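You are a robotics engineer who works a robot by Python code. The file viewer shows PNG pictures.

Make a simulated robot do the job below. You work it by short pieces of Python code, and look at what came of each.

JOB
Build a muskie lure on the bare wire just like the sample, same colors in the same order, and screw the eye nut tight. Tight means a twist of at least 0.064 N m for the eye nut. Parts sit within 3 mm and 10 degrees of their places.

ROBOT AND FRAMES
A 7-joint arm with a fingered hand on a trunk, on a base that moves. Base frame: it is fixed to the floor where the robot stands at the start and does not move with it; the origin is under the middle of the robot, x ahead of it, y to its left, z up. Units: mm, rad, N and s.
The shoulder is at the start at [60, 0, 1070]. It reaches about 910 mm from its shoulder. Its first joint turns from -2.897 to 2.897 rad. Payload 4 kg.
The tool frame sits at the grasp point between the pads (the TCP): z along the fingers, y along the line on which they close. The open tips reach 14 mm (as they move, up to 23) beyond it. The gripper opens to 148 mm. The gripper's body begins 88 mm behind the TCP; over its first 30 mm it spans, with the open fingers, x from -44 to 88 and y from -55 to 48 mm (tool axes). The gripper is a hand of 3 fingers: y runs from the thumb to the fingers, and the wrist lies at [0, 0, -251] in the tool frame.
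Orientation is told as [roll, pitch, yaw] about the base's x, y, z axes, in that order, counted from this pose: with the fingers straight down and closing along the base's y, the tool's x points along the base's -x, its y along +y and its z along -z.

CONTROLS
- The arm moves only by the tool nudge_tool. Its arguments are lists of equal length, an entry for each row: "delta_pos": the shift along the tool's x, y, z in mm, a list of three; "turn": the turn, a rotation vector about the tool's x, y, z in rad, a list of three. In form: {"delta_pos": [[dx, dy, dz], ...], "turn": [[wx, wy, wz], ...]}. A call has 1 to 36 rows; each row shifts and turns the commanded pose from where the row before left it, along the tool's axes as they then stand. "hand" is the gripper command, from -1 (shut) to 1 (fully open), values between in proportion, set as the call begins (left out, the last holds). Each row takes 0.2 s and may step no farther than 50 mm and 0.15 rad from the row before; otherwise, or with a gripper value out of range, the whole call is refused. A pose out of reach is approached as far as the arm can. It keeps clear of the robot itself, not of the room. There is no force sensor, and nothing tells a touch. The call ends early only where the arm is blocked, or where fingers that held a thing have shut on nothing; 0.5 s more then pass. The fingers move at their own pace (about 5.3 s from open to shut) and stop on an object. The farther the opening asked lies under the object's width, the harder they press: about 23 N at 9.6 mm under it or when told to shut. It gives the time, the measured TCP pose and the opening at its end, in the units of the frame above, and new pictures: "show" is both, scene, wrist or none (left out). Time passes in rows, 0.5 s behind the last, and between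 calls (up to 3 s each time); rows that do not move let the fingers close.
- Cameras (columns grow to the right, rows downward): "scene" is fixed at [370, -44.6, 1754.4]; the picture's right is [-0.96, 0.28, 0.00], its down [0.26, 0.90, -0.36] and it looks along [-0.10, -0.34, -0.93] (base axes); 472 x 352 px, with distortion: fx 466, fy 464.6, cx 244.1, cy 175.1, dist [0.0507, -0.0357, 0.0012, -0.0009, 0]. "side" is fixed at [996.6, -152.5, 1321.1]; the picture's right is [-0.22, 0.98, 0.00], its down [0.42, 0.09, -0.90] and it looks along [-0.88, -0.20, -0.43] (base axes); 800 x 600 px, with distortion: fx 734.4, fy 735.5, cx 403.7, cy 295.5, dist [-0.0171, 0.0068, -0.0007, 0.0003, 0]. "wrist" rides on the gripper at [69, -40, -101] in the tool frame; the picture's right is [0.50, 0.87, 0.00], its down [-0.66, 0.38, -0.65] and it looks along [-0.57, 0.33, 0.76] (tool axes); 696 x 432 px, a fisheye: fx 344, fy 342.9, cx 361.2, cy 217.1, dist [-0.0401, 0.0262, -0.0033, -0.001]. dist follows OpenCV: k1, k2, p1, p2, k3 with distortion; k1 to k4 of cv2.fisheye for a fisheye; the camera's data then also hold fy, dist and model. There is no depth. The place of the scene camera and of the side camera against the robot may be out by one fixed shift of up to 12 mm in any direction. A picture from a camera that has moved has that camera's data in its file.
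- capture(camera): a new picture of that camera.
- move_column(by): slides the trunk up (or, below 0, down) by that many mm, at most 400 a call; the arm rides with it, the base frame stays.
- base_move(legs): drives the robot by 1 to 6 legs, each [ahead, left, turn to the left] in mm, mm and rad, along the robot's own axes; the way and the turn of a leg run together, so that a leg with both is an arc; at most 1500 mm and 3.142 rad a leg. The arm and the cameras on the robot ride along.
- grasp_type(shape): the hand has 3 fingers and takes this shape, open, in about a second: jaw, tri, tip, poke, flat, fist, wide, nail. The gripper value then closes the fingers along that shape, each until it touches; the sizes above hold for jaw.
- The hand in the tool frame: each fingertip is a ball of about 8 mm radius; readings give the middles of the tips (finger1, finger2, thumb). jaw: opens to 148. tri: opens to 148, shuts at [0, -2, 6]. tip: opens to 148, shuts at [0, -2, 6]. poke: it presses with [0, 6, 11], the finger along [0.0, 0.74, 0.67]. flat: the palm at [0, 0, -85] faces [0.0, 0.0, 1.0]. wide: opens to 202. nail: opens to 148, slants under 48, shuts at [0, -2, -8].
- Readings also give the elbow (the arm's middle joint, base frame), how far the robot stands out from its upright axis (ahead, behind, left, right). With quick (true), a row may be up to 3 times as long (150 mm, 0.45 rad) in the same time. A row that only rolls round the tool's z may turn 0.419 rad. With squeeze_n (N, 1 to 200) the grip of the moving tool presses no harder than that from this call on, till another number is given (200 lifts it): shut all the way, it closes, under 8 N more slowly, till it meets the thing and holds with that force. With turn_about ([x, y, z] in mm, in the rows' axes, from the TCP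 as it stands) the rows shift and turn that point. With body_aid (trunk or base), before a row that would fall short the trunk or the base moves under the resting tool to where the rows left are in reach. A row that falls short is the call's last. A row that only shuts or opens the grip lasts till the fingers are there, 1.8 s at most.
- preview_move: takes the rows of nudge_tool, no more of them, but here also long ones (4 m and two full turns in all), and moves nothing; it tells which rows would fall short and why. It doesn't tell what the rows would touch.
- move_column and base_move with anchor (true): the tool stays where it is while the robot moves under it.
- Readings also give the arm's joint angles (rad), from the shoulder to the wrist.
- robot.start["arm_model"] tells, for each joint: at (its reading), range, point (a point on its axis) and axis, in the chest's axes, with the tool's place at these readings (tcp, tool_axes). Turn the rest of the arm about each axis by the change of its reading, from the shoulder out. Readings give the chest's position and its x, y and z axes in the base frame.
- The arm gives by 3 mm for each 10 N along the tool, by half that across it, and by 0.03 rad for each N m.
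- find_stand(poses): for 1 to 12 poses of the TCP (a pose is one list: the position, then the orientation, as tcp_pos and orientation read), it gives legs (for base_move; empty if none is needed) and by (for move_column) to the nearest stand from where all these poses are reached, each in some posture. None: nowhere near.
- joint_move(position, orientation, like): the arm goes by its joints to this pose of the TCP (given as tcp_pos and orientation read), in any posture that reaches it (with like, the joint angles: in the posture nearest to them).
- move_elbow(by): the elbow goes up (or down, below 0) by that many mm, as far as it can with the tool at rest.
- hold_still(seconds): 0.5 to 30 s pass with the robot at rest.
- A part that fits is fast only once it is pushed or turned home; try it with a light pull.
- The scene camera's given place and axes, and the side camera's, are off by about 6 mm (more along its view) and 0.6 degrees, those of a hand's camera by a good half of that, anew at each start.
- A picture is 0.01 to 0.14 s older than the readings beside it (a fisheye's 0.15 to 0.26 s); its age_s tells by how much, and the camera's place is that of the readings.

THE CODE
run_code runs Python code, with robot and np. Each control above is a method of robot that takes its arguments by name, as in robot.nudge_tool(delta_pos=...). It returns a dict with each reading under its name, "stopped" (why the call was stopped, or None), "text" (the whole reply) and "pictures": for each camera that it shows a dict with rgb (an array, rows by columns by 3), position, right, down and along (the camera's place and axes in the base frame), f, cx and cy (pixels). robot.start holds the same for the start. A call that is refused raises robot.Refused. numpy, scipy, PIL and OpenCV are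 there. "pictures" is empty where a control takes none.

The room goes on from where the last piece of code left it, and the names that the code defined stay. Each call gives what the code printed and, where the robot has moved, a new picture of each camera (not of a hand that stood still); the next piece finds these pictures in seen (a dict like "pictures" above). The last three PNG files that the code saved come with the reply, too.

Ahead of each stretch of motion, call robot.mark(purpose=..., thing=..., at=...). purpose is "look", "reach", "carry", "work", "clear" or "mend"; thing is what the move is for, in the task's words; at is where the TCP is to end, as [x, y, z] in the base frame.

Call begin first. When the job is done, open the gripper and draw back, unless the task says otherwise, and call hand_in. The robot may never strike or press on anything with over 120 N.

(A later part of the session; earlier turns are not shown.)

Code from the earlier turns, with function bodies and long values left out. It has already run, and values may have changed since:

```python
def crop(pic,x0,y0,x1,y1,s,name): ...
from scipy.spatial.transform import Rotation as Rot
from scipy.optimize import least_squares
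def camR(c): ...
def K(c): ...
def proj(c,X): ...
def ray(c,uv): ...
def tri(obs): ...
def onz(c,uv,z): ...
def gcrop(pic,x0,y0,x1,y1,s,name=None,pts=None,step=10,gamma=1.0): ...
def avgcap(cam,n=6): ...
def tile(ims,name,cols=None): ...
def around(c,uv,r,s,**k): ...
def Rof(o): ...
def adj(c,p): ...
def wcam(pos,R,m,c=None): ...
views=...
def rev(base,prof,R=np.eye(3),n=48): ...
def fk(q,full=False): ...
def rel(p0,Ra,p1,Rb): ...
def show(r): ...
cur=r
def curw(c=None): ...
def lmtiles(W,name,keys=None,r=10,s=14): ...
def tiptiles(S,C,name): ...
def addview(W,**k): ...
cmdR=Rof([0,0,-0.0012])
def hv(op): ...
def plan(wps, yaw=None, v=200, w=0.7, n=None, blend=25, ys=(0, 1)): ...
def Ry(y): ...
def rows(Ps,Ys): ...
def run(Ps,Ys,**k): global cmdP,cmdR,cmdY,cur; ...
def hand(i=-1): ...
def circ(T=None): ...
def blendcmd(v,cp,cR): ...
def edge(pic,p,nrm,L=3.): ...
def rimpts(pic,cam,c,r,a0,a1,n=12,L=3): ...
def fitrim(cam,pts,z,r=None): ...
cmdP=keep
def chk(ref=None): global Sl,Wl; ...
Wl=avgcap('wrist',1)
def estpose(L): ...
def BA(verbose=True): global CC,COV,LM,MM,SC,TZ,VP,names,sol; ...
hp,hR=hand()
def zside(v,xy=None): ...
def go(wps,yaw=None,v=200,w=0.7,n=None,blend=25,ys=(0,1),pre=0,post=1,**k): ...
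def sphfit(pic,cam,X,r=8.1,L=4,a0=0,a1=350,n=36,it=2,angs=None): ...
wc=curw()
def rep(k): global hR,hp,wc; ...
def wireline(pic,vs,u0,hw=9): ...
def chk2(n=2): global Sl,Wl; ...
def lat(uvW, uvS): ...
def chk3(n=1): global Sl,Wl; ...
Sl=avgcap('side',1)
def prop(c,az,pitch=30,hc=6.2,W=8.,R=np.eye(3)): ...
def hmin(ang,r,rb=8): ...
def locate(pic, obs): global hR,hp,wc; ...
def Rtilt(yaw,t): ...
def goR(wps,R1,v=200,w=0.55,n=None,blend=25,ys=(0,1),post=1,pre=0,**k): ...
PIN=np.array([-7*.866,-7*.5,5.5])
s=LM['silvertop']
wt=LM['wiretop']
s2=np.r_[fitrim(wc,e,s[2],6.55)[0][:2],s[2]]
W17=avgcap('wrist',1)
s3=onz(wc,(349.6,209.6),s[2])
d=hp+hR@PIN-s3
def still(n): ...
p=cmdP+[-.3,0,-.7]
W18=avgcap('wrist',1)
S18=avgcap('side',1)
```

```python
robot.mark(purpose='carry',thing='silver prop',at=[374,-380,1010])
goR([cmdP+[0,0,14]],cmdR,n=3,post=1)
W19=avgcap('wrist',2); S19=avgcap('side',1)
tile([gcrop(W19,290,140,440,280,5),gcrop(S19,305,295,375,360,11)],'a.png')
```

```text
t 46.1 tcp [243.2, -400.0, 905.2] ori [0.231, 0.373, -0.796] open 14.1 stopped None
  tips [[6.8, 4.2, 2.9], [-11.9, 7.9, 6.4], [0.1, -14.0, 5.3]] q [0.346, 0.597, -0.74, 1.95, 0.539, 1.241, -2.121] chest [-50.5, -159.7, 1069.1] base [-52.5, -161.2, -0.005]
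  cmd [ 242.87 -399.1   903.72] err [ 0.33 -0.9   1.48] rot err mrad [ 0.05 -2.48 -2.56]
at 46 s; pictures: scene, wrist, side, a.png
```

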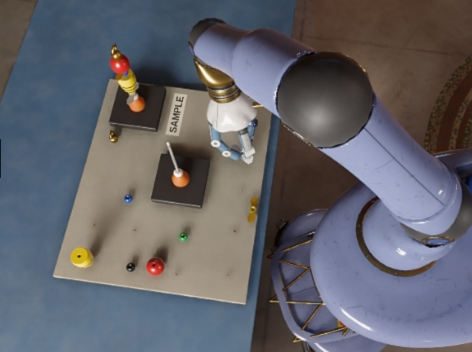

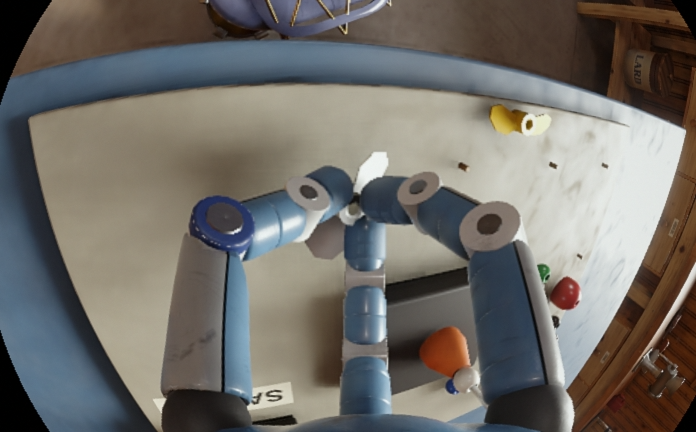

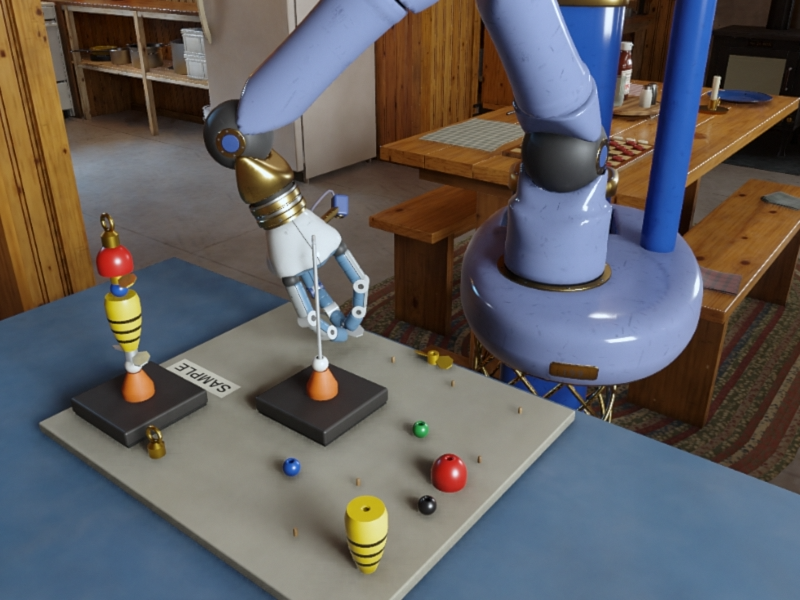

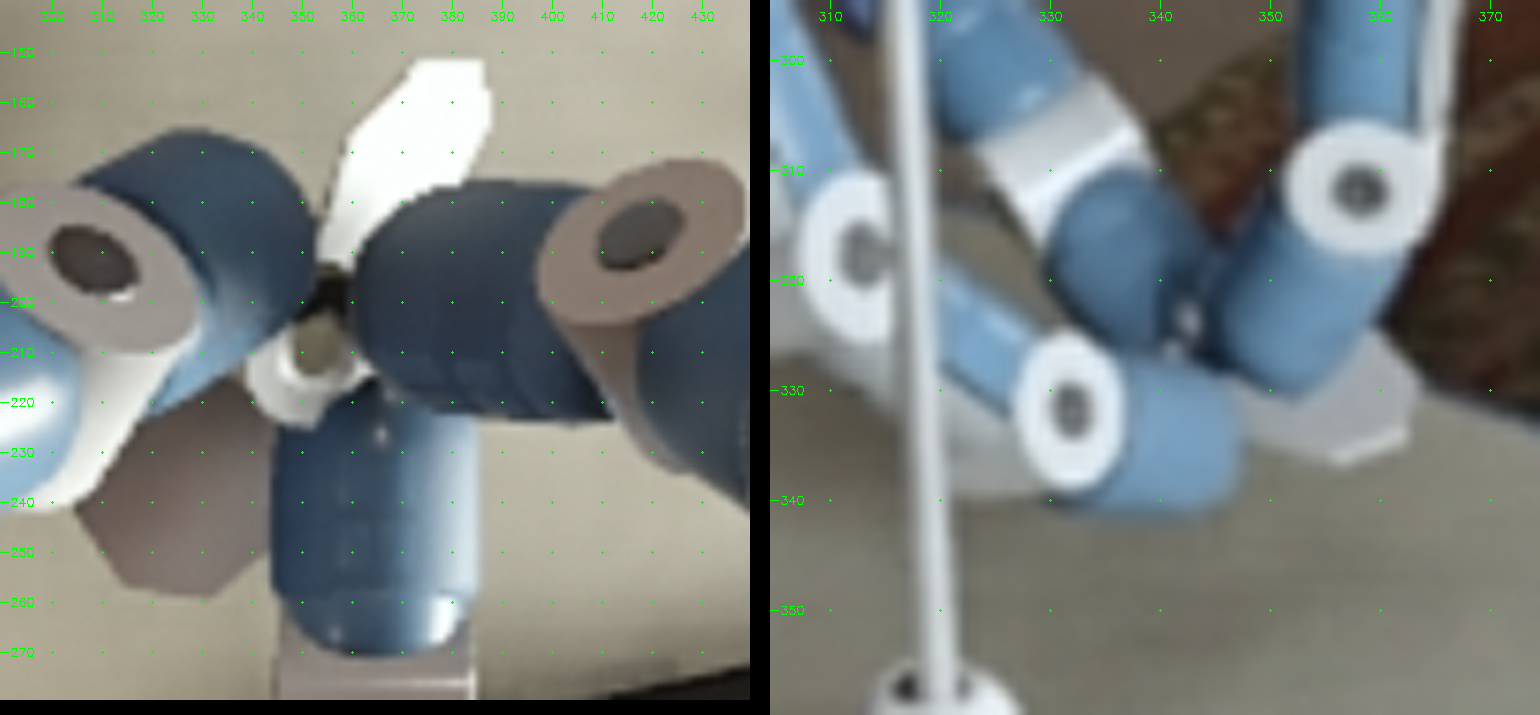

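```python
i12=[i for i,v in enumerate(views) if v['W'].get('silvertop')==(360,170.9)][0]
w12=wcam(*hand(i12),MM); Rz=lambda a:Rot.from_euler('z',a,degrees=True).as_matrix()
def onplane(c,uv,p,n): o,d=ray(c,uv); return o+d*((p-o)@n)/(d@n)
for az,uvs in [(104,[(376.8,138.2),(394.5,130.5),(406.5,134.3),(408,144),(397.5,153.8),(381,159.5)]),(284,[(344.5,197),(330.8,200.8)])]:
    for uv in uvs:
        X=Rz(az).T@(onplane(w12,uv,s+[0,0,-5.7],Rz(az)@[0,-.5,.866])-s); print(az,uv,X,X[1]/.866)
g=LM['goldtop']
for uv in [(555.7,87.3),(543.7,88.3),(537.6,101),(542.7,116.5),(555.8,123.3)]:
    X=Rz(245).T@(onplane(w12,uv,g+[0,0,-5.7],Rz(245)@[0,-.5,.866])-g); print(uv,X,X[1]/.866)
gcrop(W19,295,140,405,270,9,'a.png',step=5)
gcrop(seen['scene'],205,120,270,185,12,'b.png',step=5)
```

```text
104 (376.8, 138.2) [16.22  8.85 -0.59] 10.224720984399909
104 (394.5, 130.5) [24.36  6.69 -1.84] 7.7263267367197574
104 (406.5, 134.3) [26.8   0.03 -5.68] 0.031825131096925835
104 (408, 144) [23.69 -6.68 -9.55] -7.707862440686369
104 (397.5, 153.8) [ 16.23  -8.8  -10.78] -10.160399466206346
104 (381, 159.5) [ 8.5  -5.57 -8.92] -6.432885607165646
284 (344.5, 197) [16.05  7.94 -1.11] 9.173535721096815
284 (330.8, 200.8) [23.55  6.11 -2.17] 7.060355747142923
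(555.7, 87.3) [ 15.7   -7.92 -10.27] -9.147984986371
(543.7, 88.3) [22.96 -6.5  -9.45] -7.5054375605688
(537.6, 101) [26.7  -0.6  -6.05] -0.6908745322405028
(542.7, 116.5) [23.85  5.62 -2.45] 6.492461549756132
(555.8, 123.3) [16.03  7.69 -1.26] 8.880209591482789
at 46 s; pictures: a.png, b.png
```

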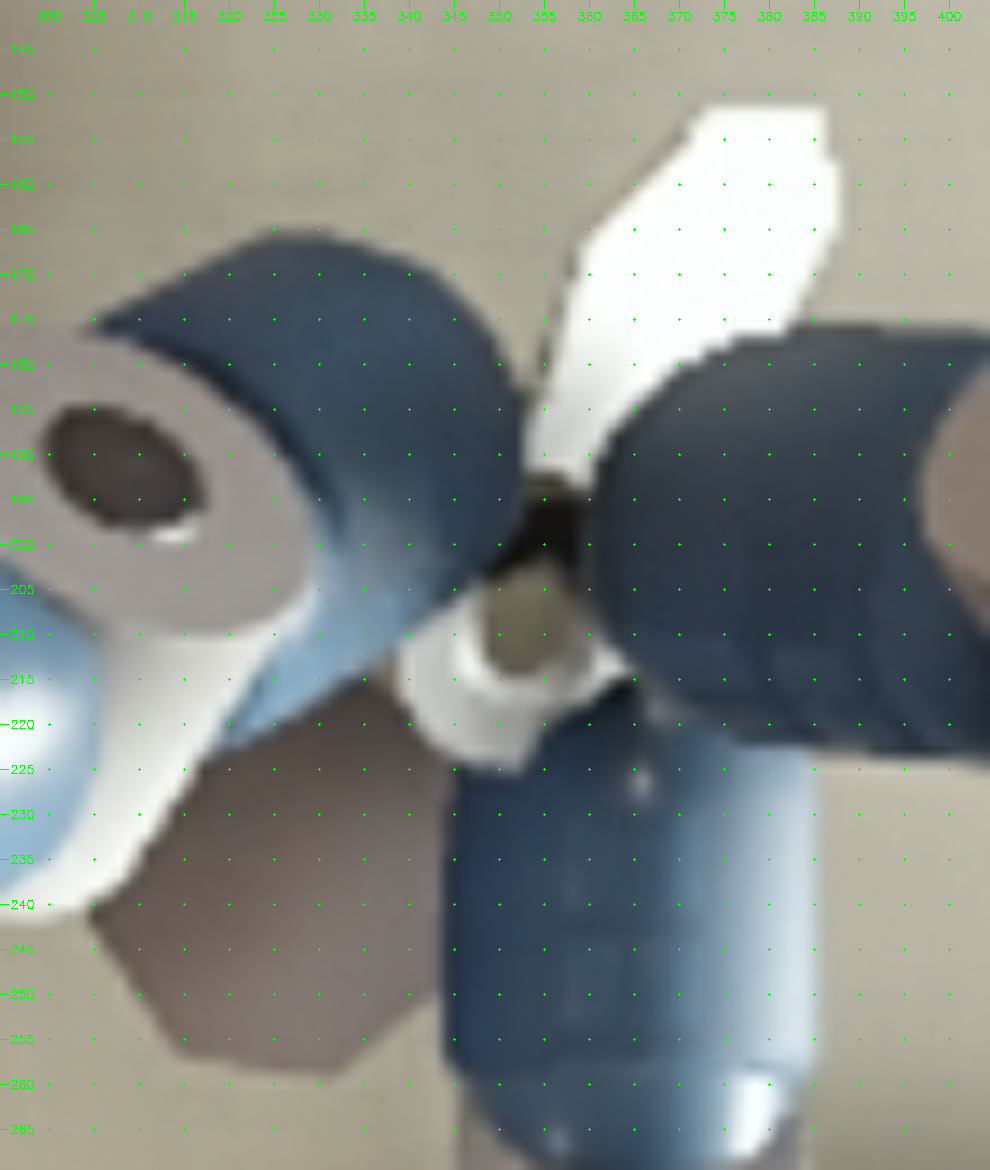

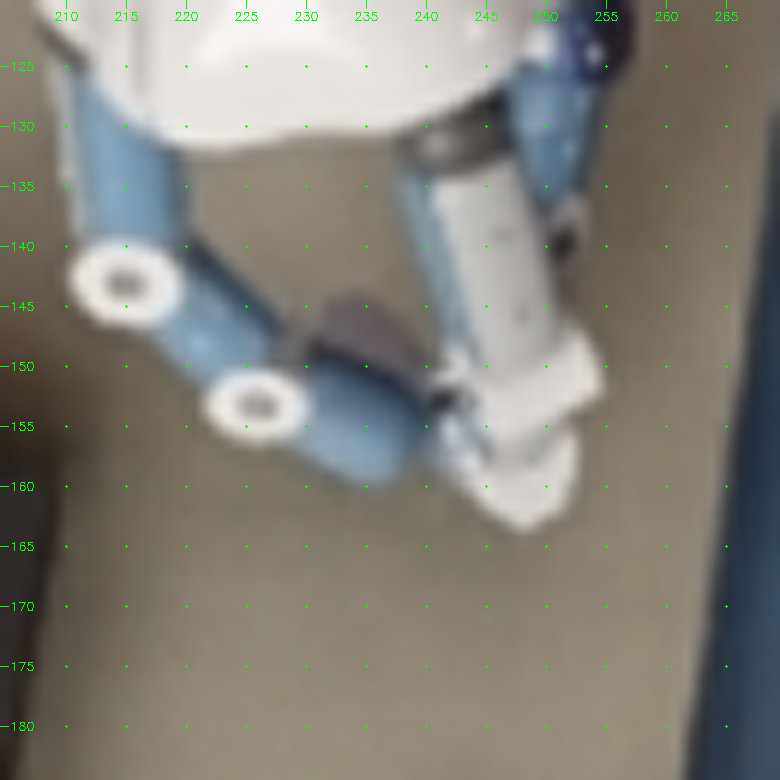

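```python
def corner(b,k):
    a=np.radians(45*k); x=16.1+10.6*np.cos(a); w=9.7*np.sin(a); p=np.array([x,w*.866,w*.5-5.7]); return p if b=='A' else p*[-1,-1,1]
def propmodel(c,R):
    P_=[np.linspace(corner(b,k),corner(b,k+1),5,endpoint=False) for b in 'AB' for k in range(8)]
    return np.r_[np.concatenate(P_),rev([0,0,0],[(0,6.45),(0,3.5),(-12.5,6.45)],n=24)]@R.T+c
def fitprop(obs,c0,R0_):
    def f(x):
        R=Rot.from_rotvec(x[3:]).as_matrix()@R0_
        return np.concatenate([(proj(cam,x[:3]+R@p)[0]-uv)*w for cam,p,uv,w in obs])
    s_=least_squares(f,np.r_[c0,0,0,0],x_scale=[1,1,1,.05,.05,.05]); R=Rot.from_rotvec(s_.x[3:]).as_matrix()@R0_
    sd=np.sqrt(np.diag(np.linalg.inv(s_.jac.T@s_.jac)))*.7
    print('top',s_.x[:3],'axis',R[:,2],'tilt',np.degrees(np.arccos(R[2,2])),'az',np.degrees(np.arctan2(R[1,0],R[0,0])),'\nres',s_.fun,'sd',sd[:3],np.degrees(sd[3:]))
    return s_.x[:3],R
hp=cmdP+[1,.4,.3]; hR=cmdR; wc=wcam(hp,hR,MM)
obsW=lambda wc:[(wc,corner('A',2),(359.3,166.3),1),(wc,corner('A',1),(373,151.3),1),(wc,corner('A',0),(386,151.3),1),(wc,corner('A',-1),(387.8,163.5),.7),(wc,corner('B',-1),(304.2,241.5),1),(wc,corner('B',0),(314.8,256.8),1),(wc,corner('B',1),(332,259.2),1),(wc,np.zeros(3),(353.3,210.3),1)]
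print('wrist only'); fitprop(obsW(wc),s+[0,0,14],Rz(115))
pc,pR=fitprop(obsW(wc)+[(SC,corner('A',-2),(356.3,335.8),1.5),(SC,corner('A',-1),(362,333.7),1.5),(SC,corner('A',0),(363.8,329.7),1.5)],s+[0,0,14],Rz(115))
Q=propmodel(pc,pR)
tile([gcrop(W19,295,140,405,270,6,pts=proj(wc,Q)),gcrop(S19,305,295,375,360,11,pts=proj(SC,Q))],'a.png')
T=hp+np.array(cur['fingertips'])@hR.T; print((T-pc)@pR)
```

```text
wrist only
top [ 242.96 -401.96  901.06] axis [-0.05 -0.01  1.  ] tilt 2.7658666896020225 az 122.05810296958384 
res [-0.11 -0.55  0.5   0.72 -0.6  -0.06  0.21 -0.64  0.79  0.09 -0.36 -0.39 -0.41  0.56  0.04  0.08] sd [0.43 0.23 0.79] [1.16 1.53 0.63]
top [ 243.88 -401.37  899.07] axis [-0.09  0.02  1.  ] tilt 5.416923308712497 az 120.4884286894516 
res [ 0.3  -1.2   0.49  0.8  -1.09  0.84 -0.25  0.28  1.2  -0.08 -0.15 -0.55 -0.29  0.33  0.35 -0.88 -0.13  0.46 -0.42 -0.04 -1.22 -1.15] sd [0.23 0.13 0.31] [0.94 1.47 0.43]
[[  9.86  -4.68   6.07]
 [ -4.4  -12.23  -4.66]
 [  2.53  11.62  -1.83]]
at 46 s; pictures: a.png
```

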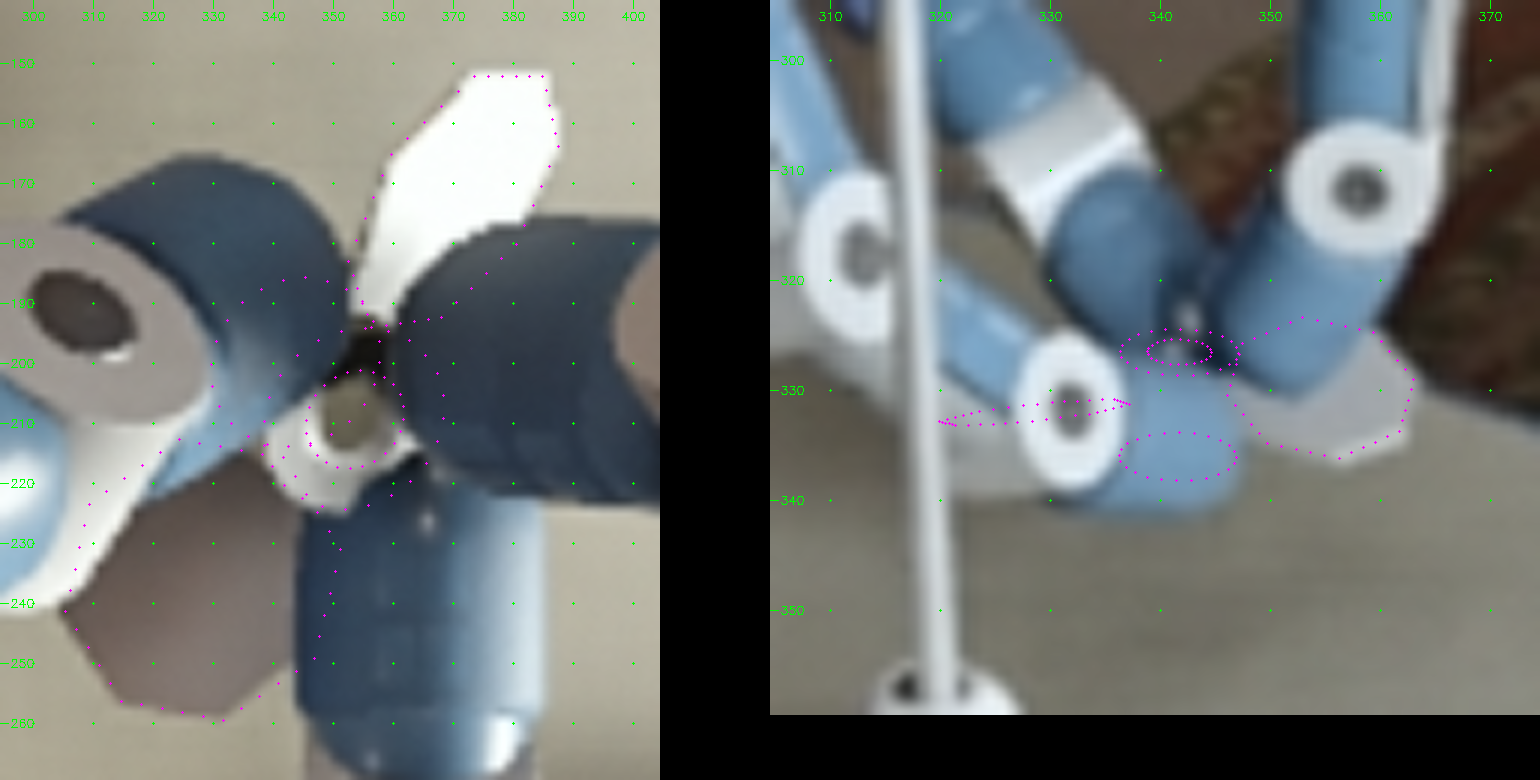

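```python
def upright(ax): 
    ax=np.array(ax)/np.linalg.norm(ax); c=np.cross(ax,[0,0,1]); return Rot.from_rotvec(c/np.linalg.norm(c)*np.arccos(ax[2])).as_matrix()
pct=hR.T@(pc-hp); pRt=hR.T@pR; print(pct)
R2=Rz(-45)@upright([-.07,.005,1])@cmdR
tg=wt+[0,0,12.5+12]-R2@pct-[.7,.6,-.3]; print(tg)
a,b=rel(cmdP,cmdR,tg,R2); print(robot.preview_move(delta_pos=[a],turn=[b])['text'])
goR([[262,-396,1122],[tg[0],tg[1],1122],tg],R2,v=160,blend=[60,15],ys=(.1,.85),post=2)
chk2(); lmtiles(Wl,'b.png',keys=['p1','p2','p3','p4','p5','p6','blue','green','black','yellowtop','redtop','goldtop','wiretop','c2','l1','l2','l3','l4'],r=12,s=11)
gcrop(Wl,295,140,405,270,8,'c.png',step=5);
```

```text
[-3.6  -2.71  3.38]
[ 376.4  -382.04 1096.94]
every row is in reach
fingertips at the last pose, as now bent (base frame): [[381.0, -375.0, 1098.0], [384.0, -392.0, 1088.0], [364.0, -379.0, 1090.0]]
t 49.5 tcp [376.6, -381.5, 1096.8] ori [0.178, 0.426, -1.597] open 12.1 stopped None
  tips [[7.3, 4.3, 3.3], [-11.9, 7.9, 6.4], [0.1, -14.0, 5.3]] q [0.117, 0.419, -0.906, 1.566, 0.703, 1.602, -1.04] chest [-50.5, -159.6, 1069.4] base [-52.5, -161.2, -0.005]
  cmd [ 376.4  -382.04 1096.94] err [ 0.2   0.54 -0.14] rot err mrad [-0.79  0.17  2.48]
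at 50 s; pictures: scene, wrist, side, a.png, b.png, c.png
```

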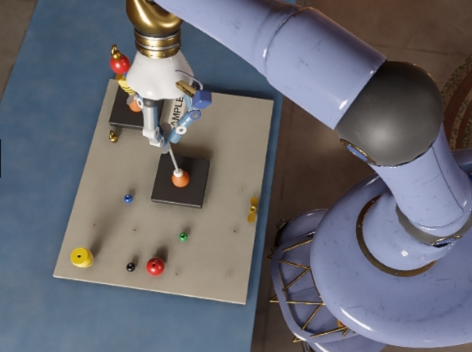

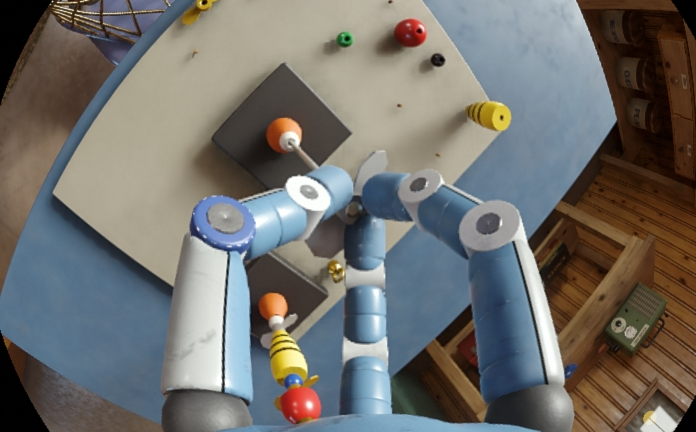

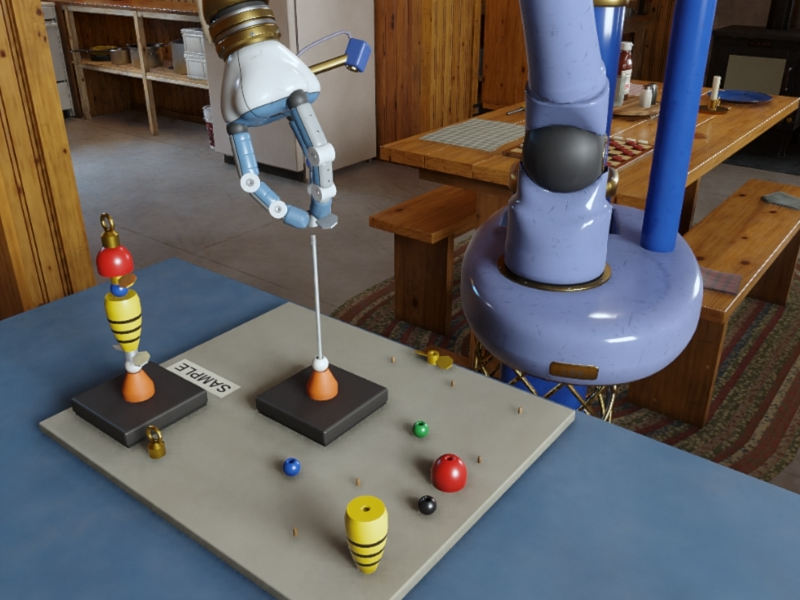

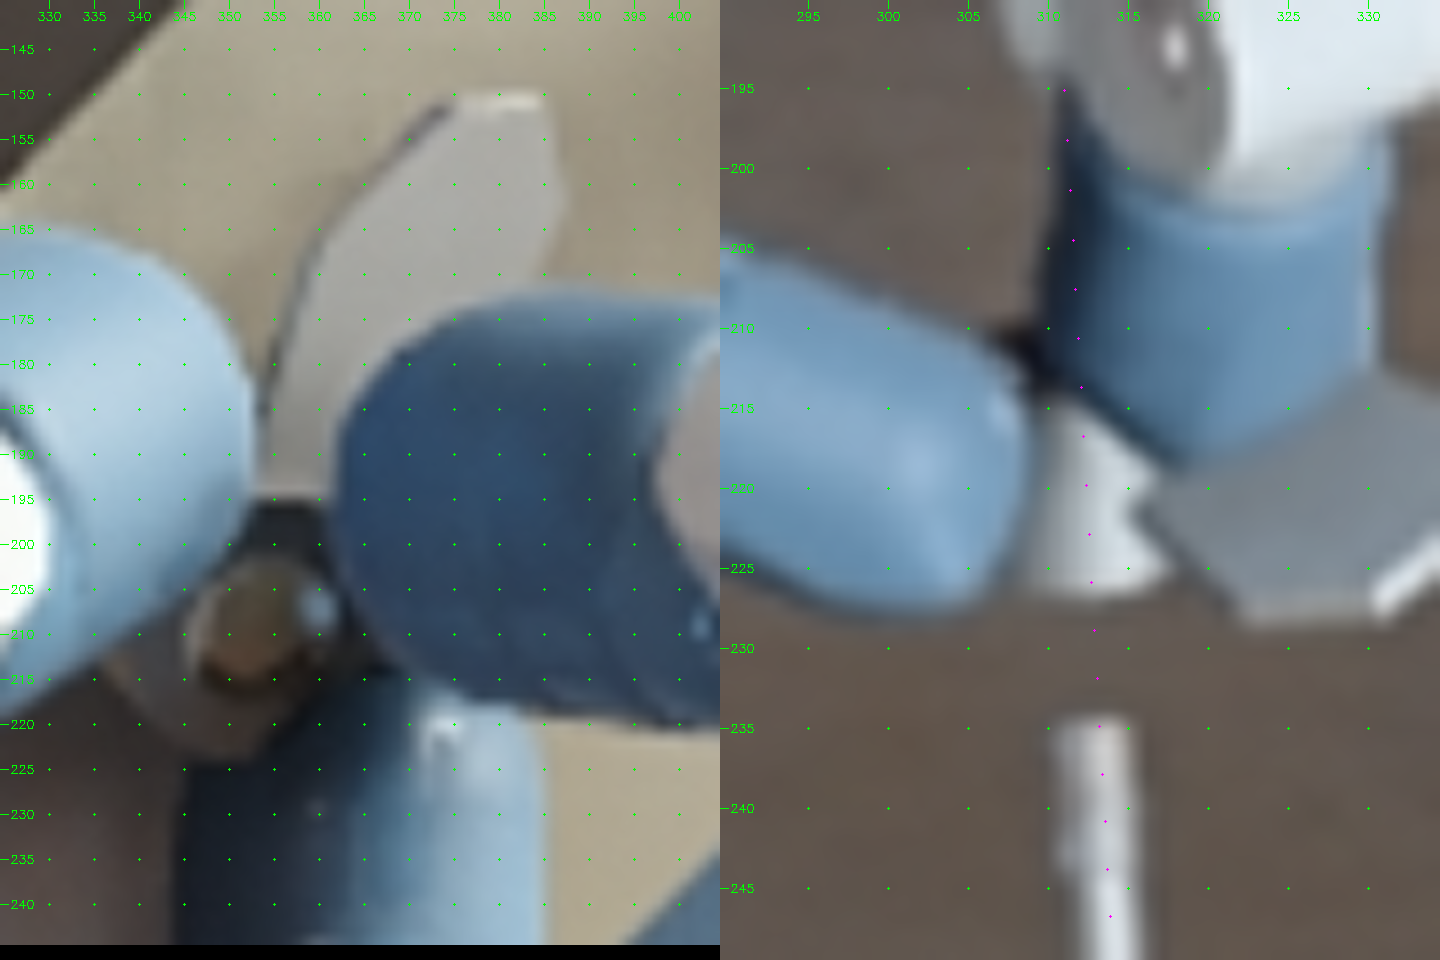

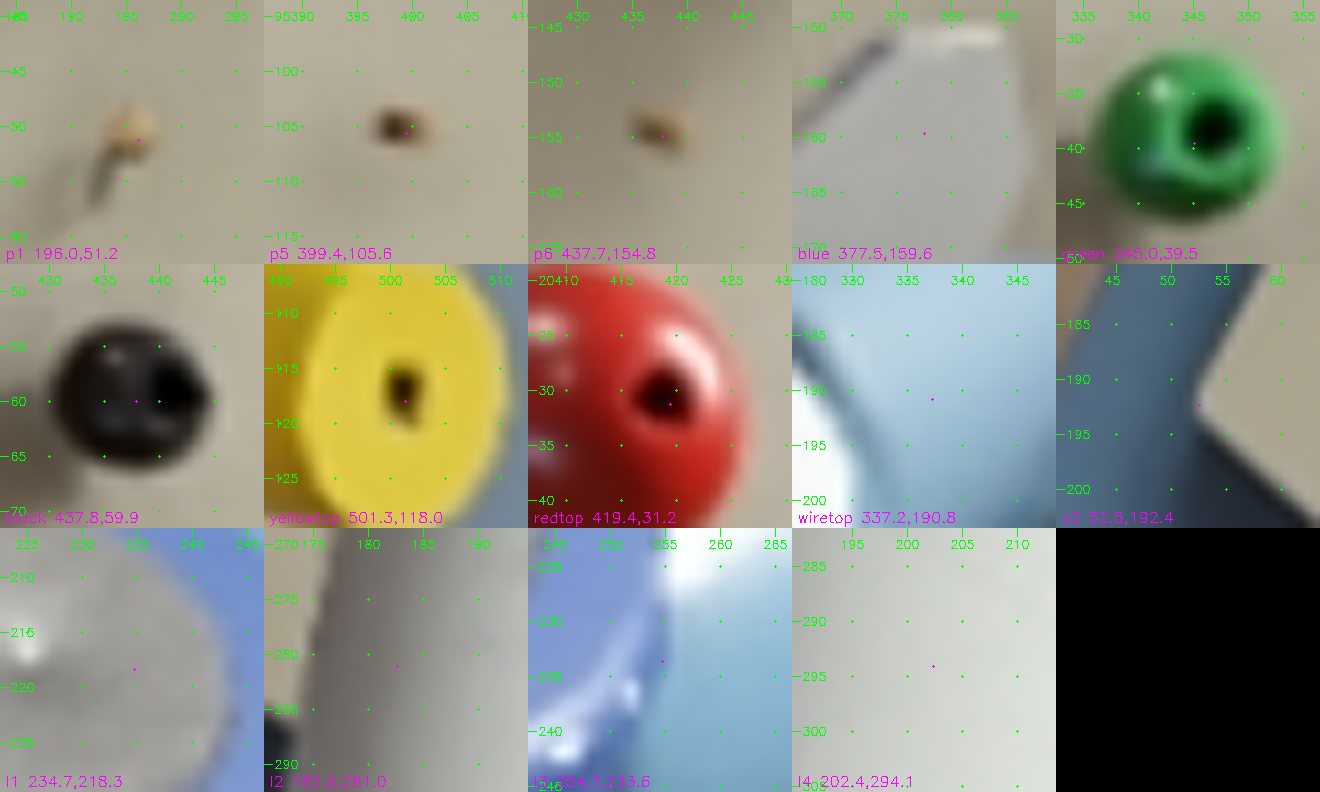

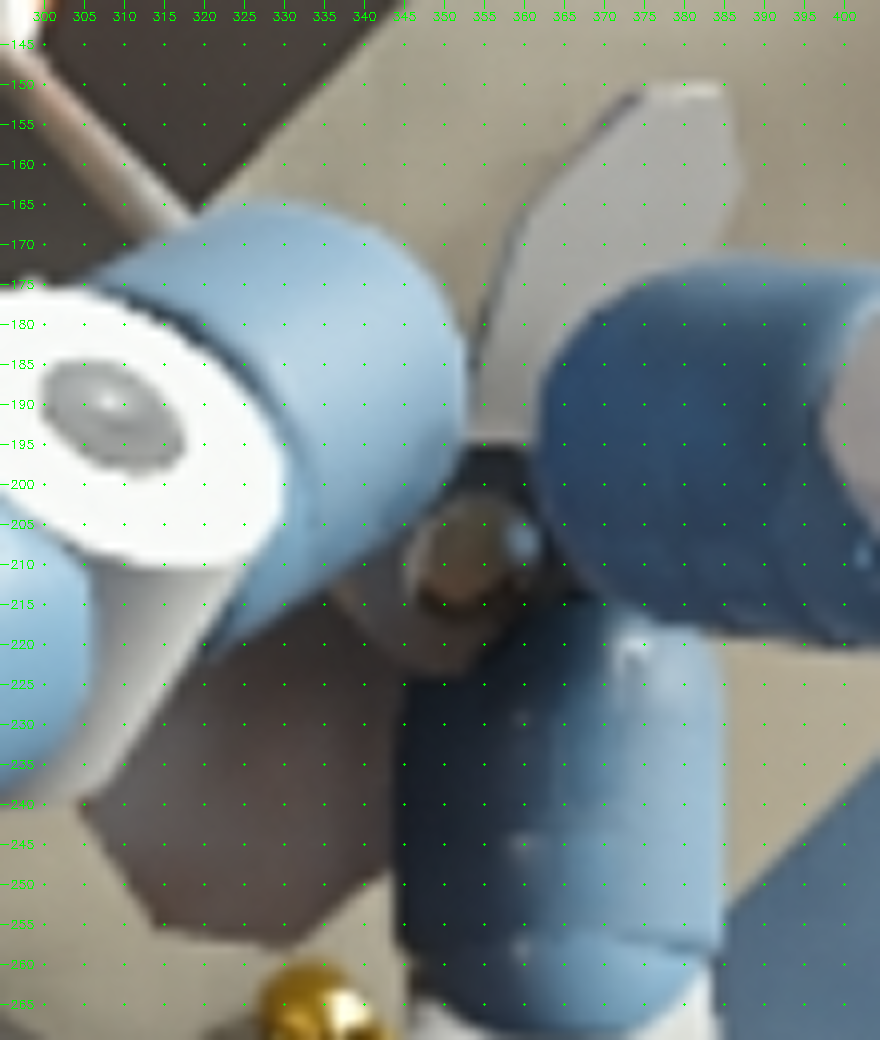

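```python
W20,S20=Wl,Sl
locate(W20,{'p5':(399.1,105.1),'p6':(437.4,154.7),'green':(344.7,39),'black':(437.5,59.6),'yellowtop':(501.2,117.6),'redtop':(419.1,30.5),'c2':(52,192.6),'p1':(195.4,50.6)})
ow=[(wc,corner('A',2),(360,165.5),1),(wc,corner('A',1),(374,151.5),1),(wc,corner('A',0),(385,151),1),(wc,corner('A',-1),(387.6,162.5),1),(wc,corner('B',-1),(303.8,240),1),(wc,corner('B',0),(314,256),1),(wc,corner('B',1),(331,258.2),1),(wc,np.zeros(3),(353.4,209.3),1.5)]
fitprop(ow,hp+hR@pct,hR@pRt)
pc,pR=fitprop(ow+[(SC,corner('A',-2),(330.3,226.7),1.5),(SC,corner('A',-3),(322.3,227),1),(SC,np.array([0,0,-12.5]),(312.7,224.6),np.array([.7,2]))],hp+hR@pct,hR@pRt)
Q=propmodel(pc,pR); WL=np.array([wt+[0,0,d] for d in range(-120,30,6)])
print('bottom-wire',pc-12.5*pR[:,2]-wt,'top-wire',pc-wt)
tile([gcrop(W20,280,130,405,270,6,pts=proj(wc,np.r_[Q,WL])),gcrop(S20,290,195,345,250,14,pts=proj(SC,np.r_[Q,WL]),step=5)],'a.png')
```

```text
hand [ 376.89 -381.82 1096.44] -cmd [ 0.48  0.22 -0.5 ] rot [-0.27 -0.98  1.78] res 0.733329358119672
top [ 374.18 -383.21 1092.51] axis [ 0.04 -0.02  1.  ] tilt 2.365132445872556 az 76.16653654304962 
res [-0.07 -0.37  0.    0.18  0.24  0.06 -0.26 -0.17  0.51  0.46 -0.32 -0.74 -0.15  0.37  0.03  0.15] sd [0.34 0.17 0.68] [0.96 1.28 0.52]
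top [ 375.07 -383.46 1090.8 ] axis [ 0.12 -0.08  0.99] tilt 8.03465624870929 az 78.08090096114586 
res [-0.04  0.74 -0.44  0.55 -0.86 -1.09 -1.88 -2.67  1.43 -1.06  0.88 -3.08  0.85 -2.54  0.5  -0.47 -9.76  0.33 -4.45 -3.43  0.67 -2.87] sd [0.15 0.13 0.21] [0.67 1.12 0.42]
bottom-wire [-1.38  0.57 11.25] top-wire [ 0.09 -0.38 23.62]
at 50 s; pictures: a.png
```

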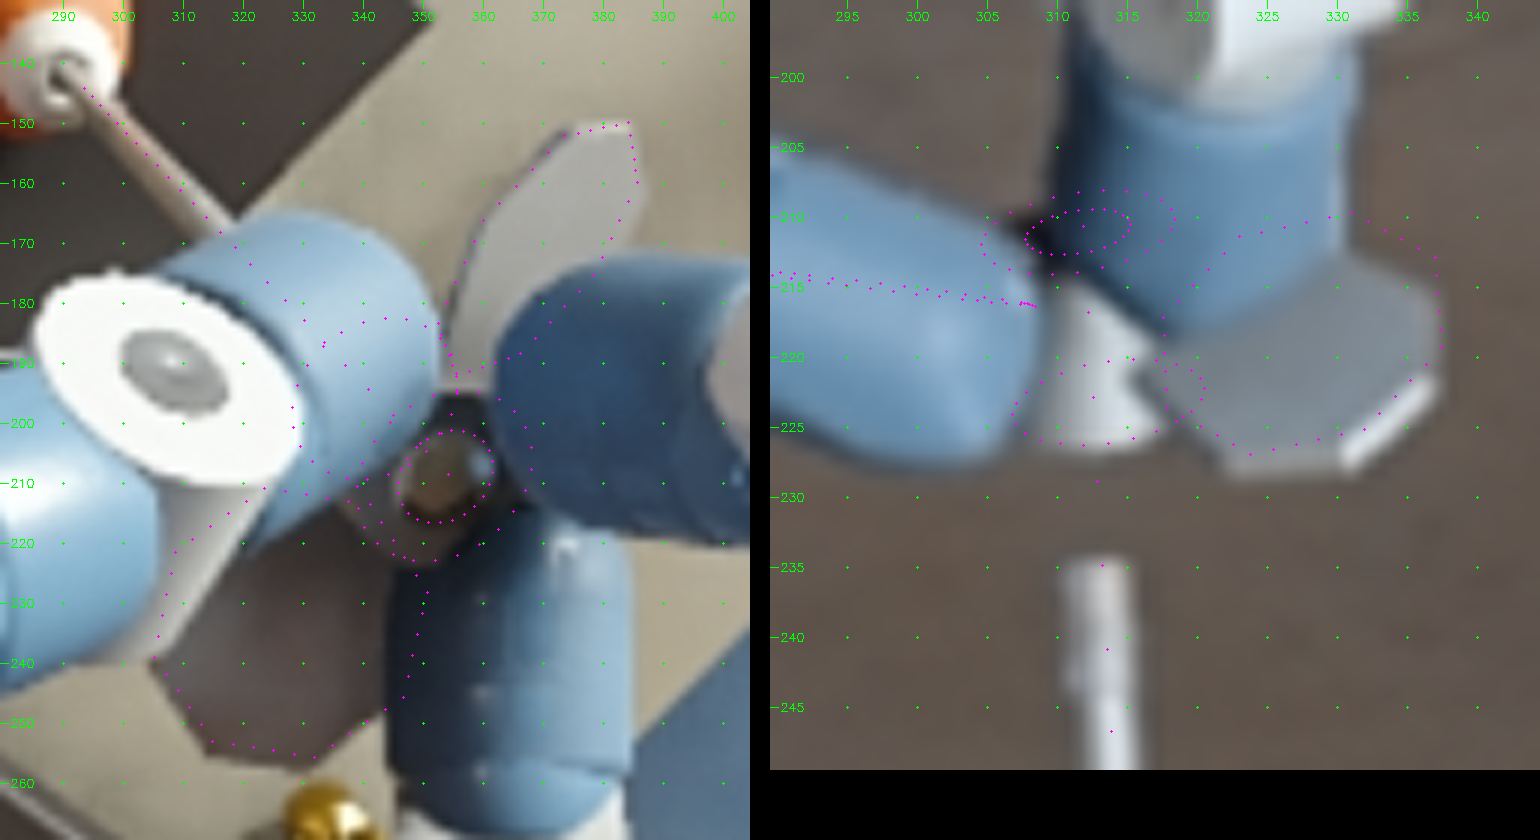

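```python
def wirepts(pic,wc,dzs):
    out=[]
    for dz in dzs:
        p=proj(wc,wt+[0,0,dz])[0]; t=proj(wc,wt+[0,0,dz+1])[0]-p; n=np.array([t[1],-t[0]])/np.linalg.norm(t); hw=2*344/np.linalg.norm(wt+[0,0,dz]-wc['position'])
        a=edge(pic,p-n*hw,n,2)[0]; b=edge(pic,p+n*hw,n,2)[0]; out.append((a+b)/2); print('  wire',dz,round(((a+b)/2-p)@n,2),'w',round(np.linalg.norm(b-a)/hw*2,1))
    return np.array(out)
def locate(pic,obs,wp=None):
    ks=list(obs); X=np.array([LM[k] for k in ks]); U=np.array([obs[k] for k in ks]); p0=(cmdP+cur['tcp_pos'])/2
    def f(x):
        c=wcam(p0+x[:3],Rot.from_rotvec(x[3:]*1e-3).as_matrix()@cmdR,MM); r=[((proj(c,X)-U)/.4).ravel(),x/[1,1,1,3,3,4]]
        if wp is not None:
            n=np.cross(wt-c['position'],[0,0,1]); n/=np.linalg.norm(n); r.append([ray(c,u)[1]@n*344/.2 for u in wp])
        return np.concatenate(r)
    s=least_squares(f,np.zeros(6)); global hp,hR,wc
    hp=p0+s.x[:3];hR=Rot.from_rotvec(s.x[3:]*1e-3).as_matrix()@cmdR;wc=wcam(hp,hR,MM); print('hand',hp,'-cmd',hp-cmdP,'rot',s.x[3:],'res',np.abs(s.fun).max())
wp=wirepts(W20,wc,[-105,-95,-85,-75,-68])
o20={'p5':(399.1,105.1),'p6':(437.4,154.7),'green':(344.7,39),'black':(437.5,59.6),'yellowtop':(501.2,117.6),'redtop':(419.1,30.5),'c2':(52,192.6),'p1':(195.4,50.6)}
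locate(W20,o20,wp)
ow=[(wc,)+o[1:] for o in ow]
fitprop(ow,hp+hR@pct,hR@pRt)
pc,pR=fitprop(ow+[(SC,corner('A',-2),(322.3,227.2),1.5),(SC,corner('A',-1),(330.5,226.5),1.5),(SC,corner('A',0),(336.7,220.8),1.5),(SC,corner('A',1),(337,215),1),(SC,np.array([0,0,-12.5]),(312.7,224.6),np.array([.7,2]))],hp+hR@pct,hR@pRt)
Q=propmodel(pc,pR)
print('bottom-wire',pc-12.5*pR[:,2]-wt,'top-wire',pc-wt)
tile([gcrop(W20,280,130,405,270,6,pts=proj(wc,np.r_[Q,WL])),gcrop(S20,290,195,345,250,14,pts=proj(SC,np.r_[Q,WL]),step=5)],'a.png')
```

```text
wire -105 1.3 w 3.1
  wire -95 0.75 w 2.3
  wire -85 0.8 w 2.3
  wire -75 0.8 w 2.4
  wire -68 -0.5 w 4.3
hand [ 376.43 -382.04 1096.7 ] -cmd [ 0.03 -0.   -0.24] rot [-0.45 -1.9   1.73] res 5.437306105284147
top [ 373.72 -383.43 1092.76] axis [ 0.04 -0.02  1.  ] tilt 2.312444893046755 az 76.16425078979799 
res [-0.07 -0.37  0.    0.18  0.24  0.06 -0.26 -0.17  0.51  0.46 -0.32 -0.74 -0.15  0.37  0.03  0.15] sd [0.34 0.17 0.68] [0.96 1.28 0.52]
top [ 374.68 -383.81 1090.65] axis [ 0.03 -0.01  1.  ] tilt 1.8905124282182626 az 76.13687002253398 
res [-0.27 -0.14 -0.44  0.67 -0.32  0.62 -0.77  0.27  1.35 -0.31  0.36 -1.71  0.27 -0.66  0.02 -0.54 -0.6   0.29 -0.48 -0.3  -0.7   0.48 -0.52 -0.02 -0.32 -2.02] sd [0.14 0.13 0.2 ] [0.61 1.13 0.36]
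bottom-wire [-0.7  -0.6  10.97] top-wire [-0.31 -0.73 23.47]
at 50 s; pictures: a.png
```

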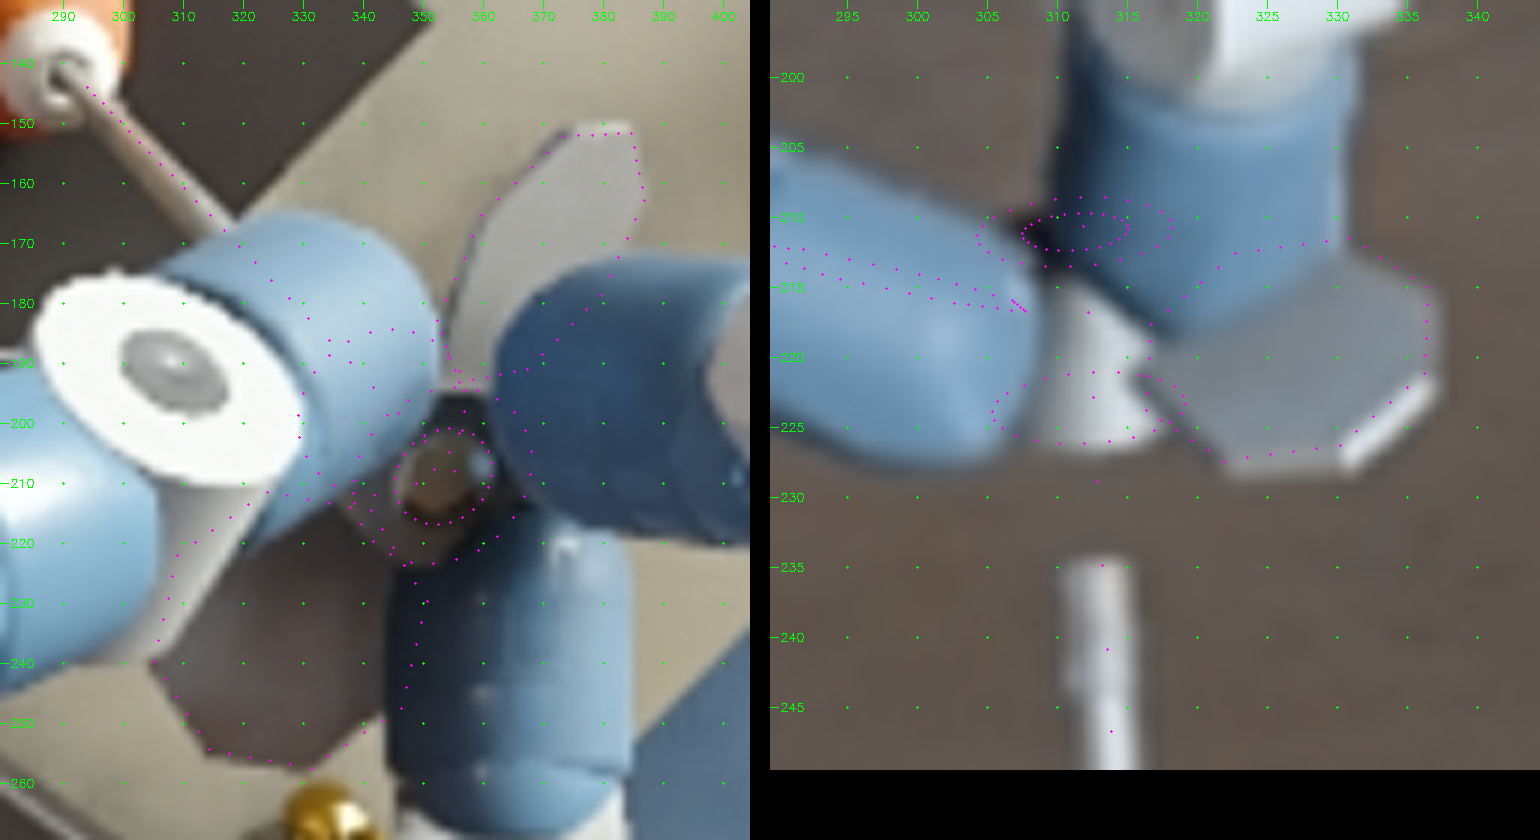

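```python
p=cmdP+[.25,.35,0]
run([p-[0,0,d] for d in (4,8,10.5,12.5,14.3,15.8,15.8)],[cmdR]*7)
Wl=avgcap('wrist',1); Sl=avgcap('side',1)
tile([gcrop(Wl,280,130,405,270,6,pts=proj(wc,Q)),gcrop(Sl,290,210,345,265,14,pts=proj(SC,np.r_[Q+[.25,.35,-15.8],WL]),step=5)],'a.png')
```

```text
t 51.0 tcp [377.0, -382.3, 1081.6] ori [0.178, 0.426, -1.597] open 12.1 stopped None
  tips [[7.3, 4.3, 3.3], [-11.9, 7.9, 6.4], [0.1, -14.0, 5.3]] q [0.12, 0.429, -0.895, 1.6, 0.71, 1.566, -1.063] chest [-50.5, -159.6, 1069.4] base [-52.5, -161.2, -0.005]
  cmd [ 376.65 -381.69 1081.14] err [ 0.35 -0.61  0.46] rot err mrad [-0.79  0.17  2.48]
at 51 s; pictures: scene, wrist, side, a.png
```

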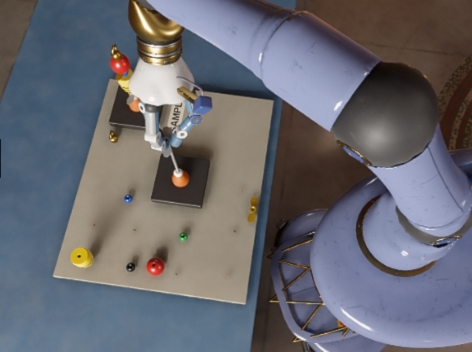

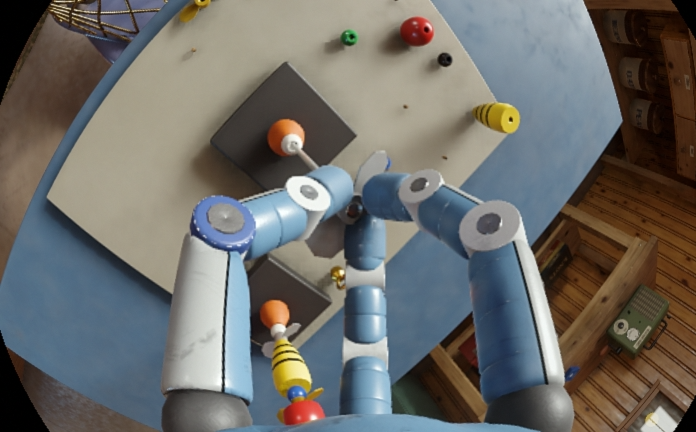

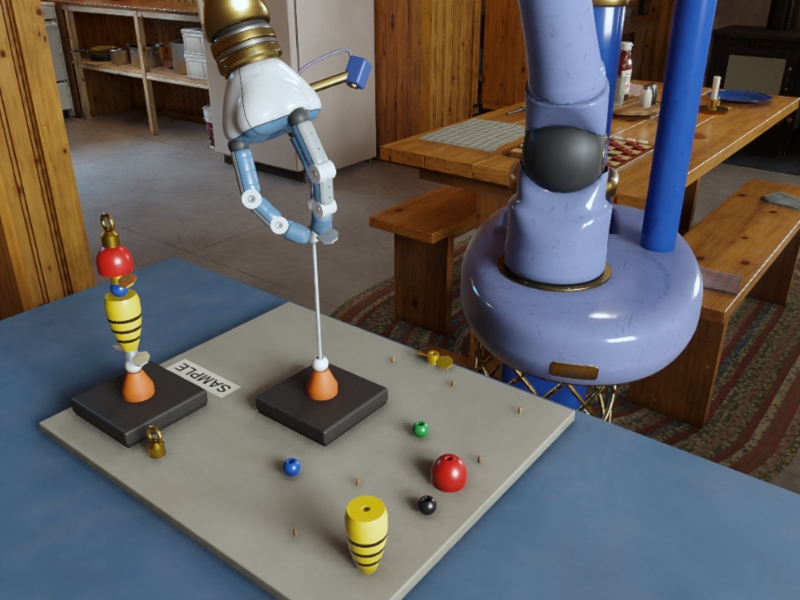

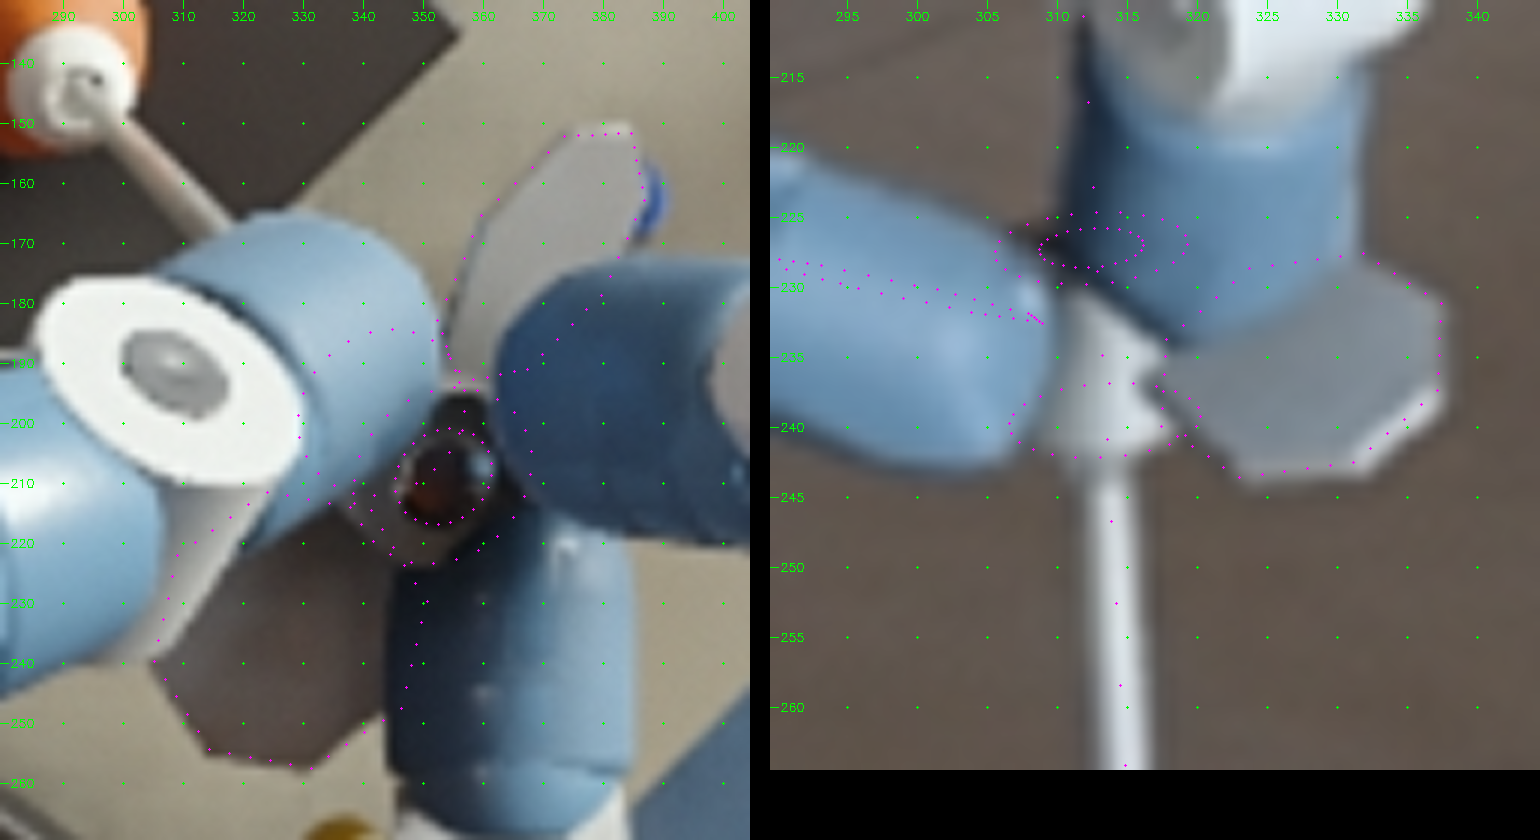

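```python
goR([cmdP-[0,0,20]],cmdR,n=4,post=0)
Wl=avgcap('wrist',1); Sl=avgcap('side',1)
tile([gcrop(Wl,280,130,405,270,6,pts=proj(wc,Q)),gcrop(Sl,280,210,355,285,11,step=5)],'a.png')
```

```text
t 52.3 tcp [376.2, -382.3, 1061.2] ori [0.178, 0.426, -1.597] open 12.2 stopped None
  tips [[7.3, 4.3, 3.3], [-11.9, 7.9, 6.4], [0.1, -14.0, 5.3]] q [0.127, 0.445, -0.883, 1.644, 0.723, 1.52, -1.094] chest [-50.6, -159.6, 1069.4] base [-52.5, -161.2, -0.005]
  cmd [ 376.65 -381.69 1061.14] err [-0.45 -0.61  0.06] rot err mrad [-0.79  0.17  2.48]
at 52 s; pictures: scene, wrist, side, a.png
```

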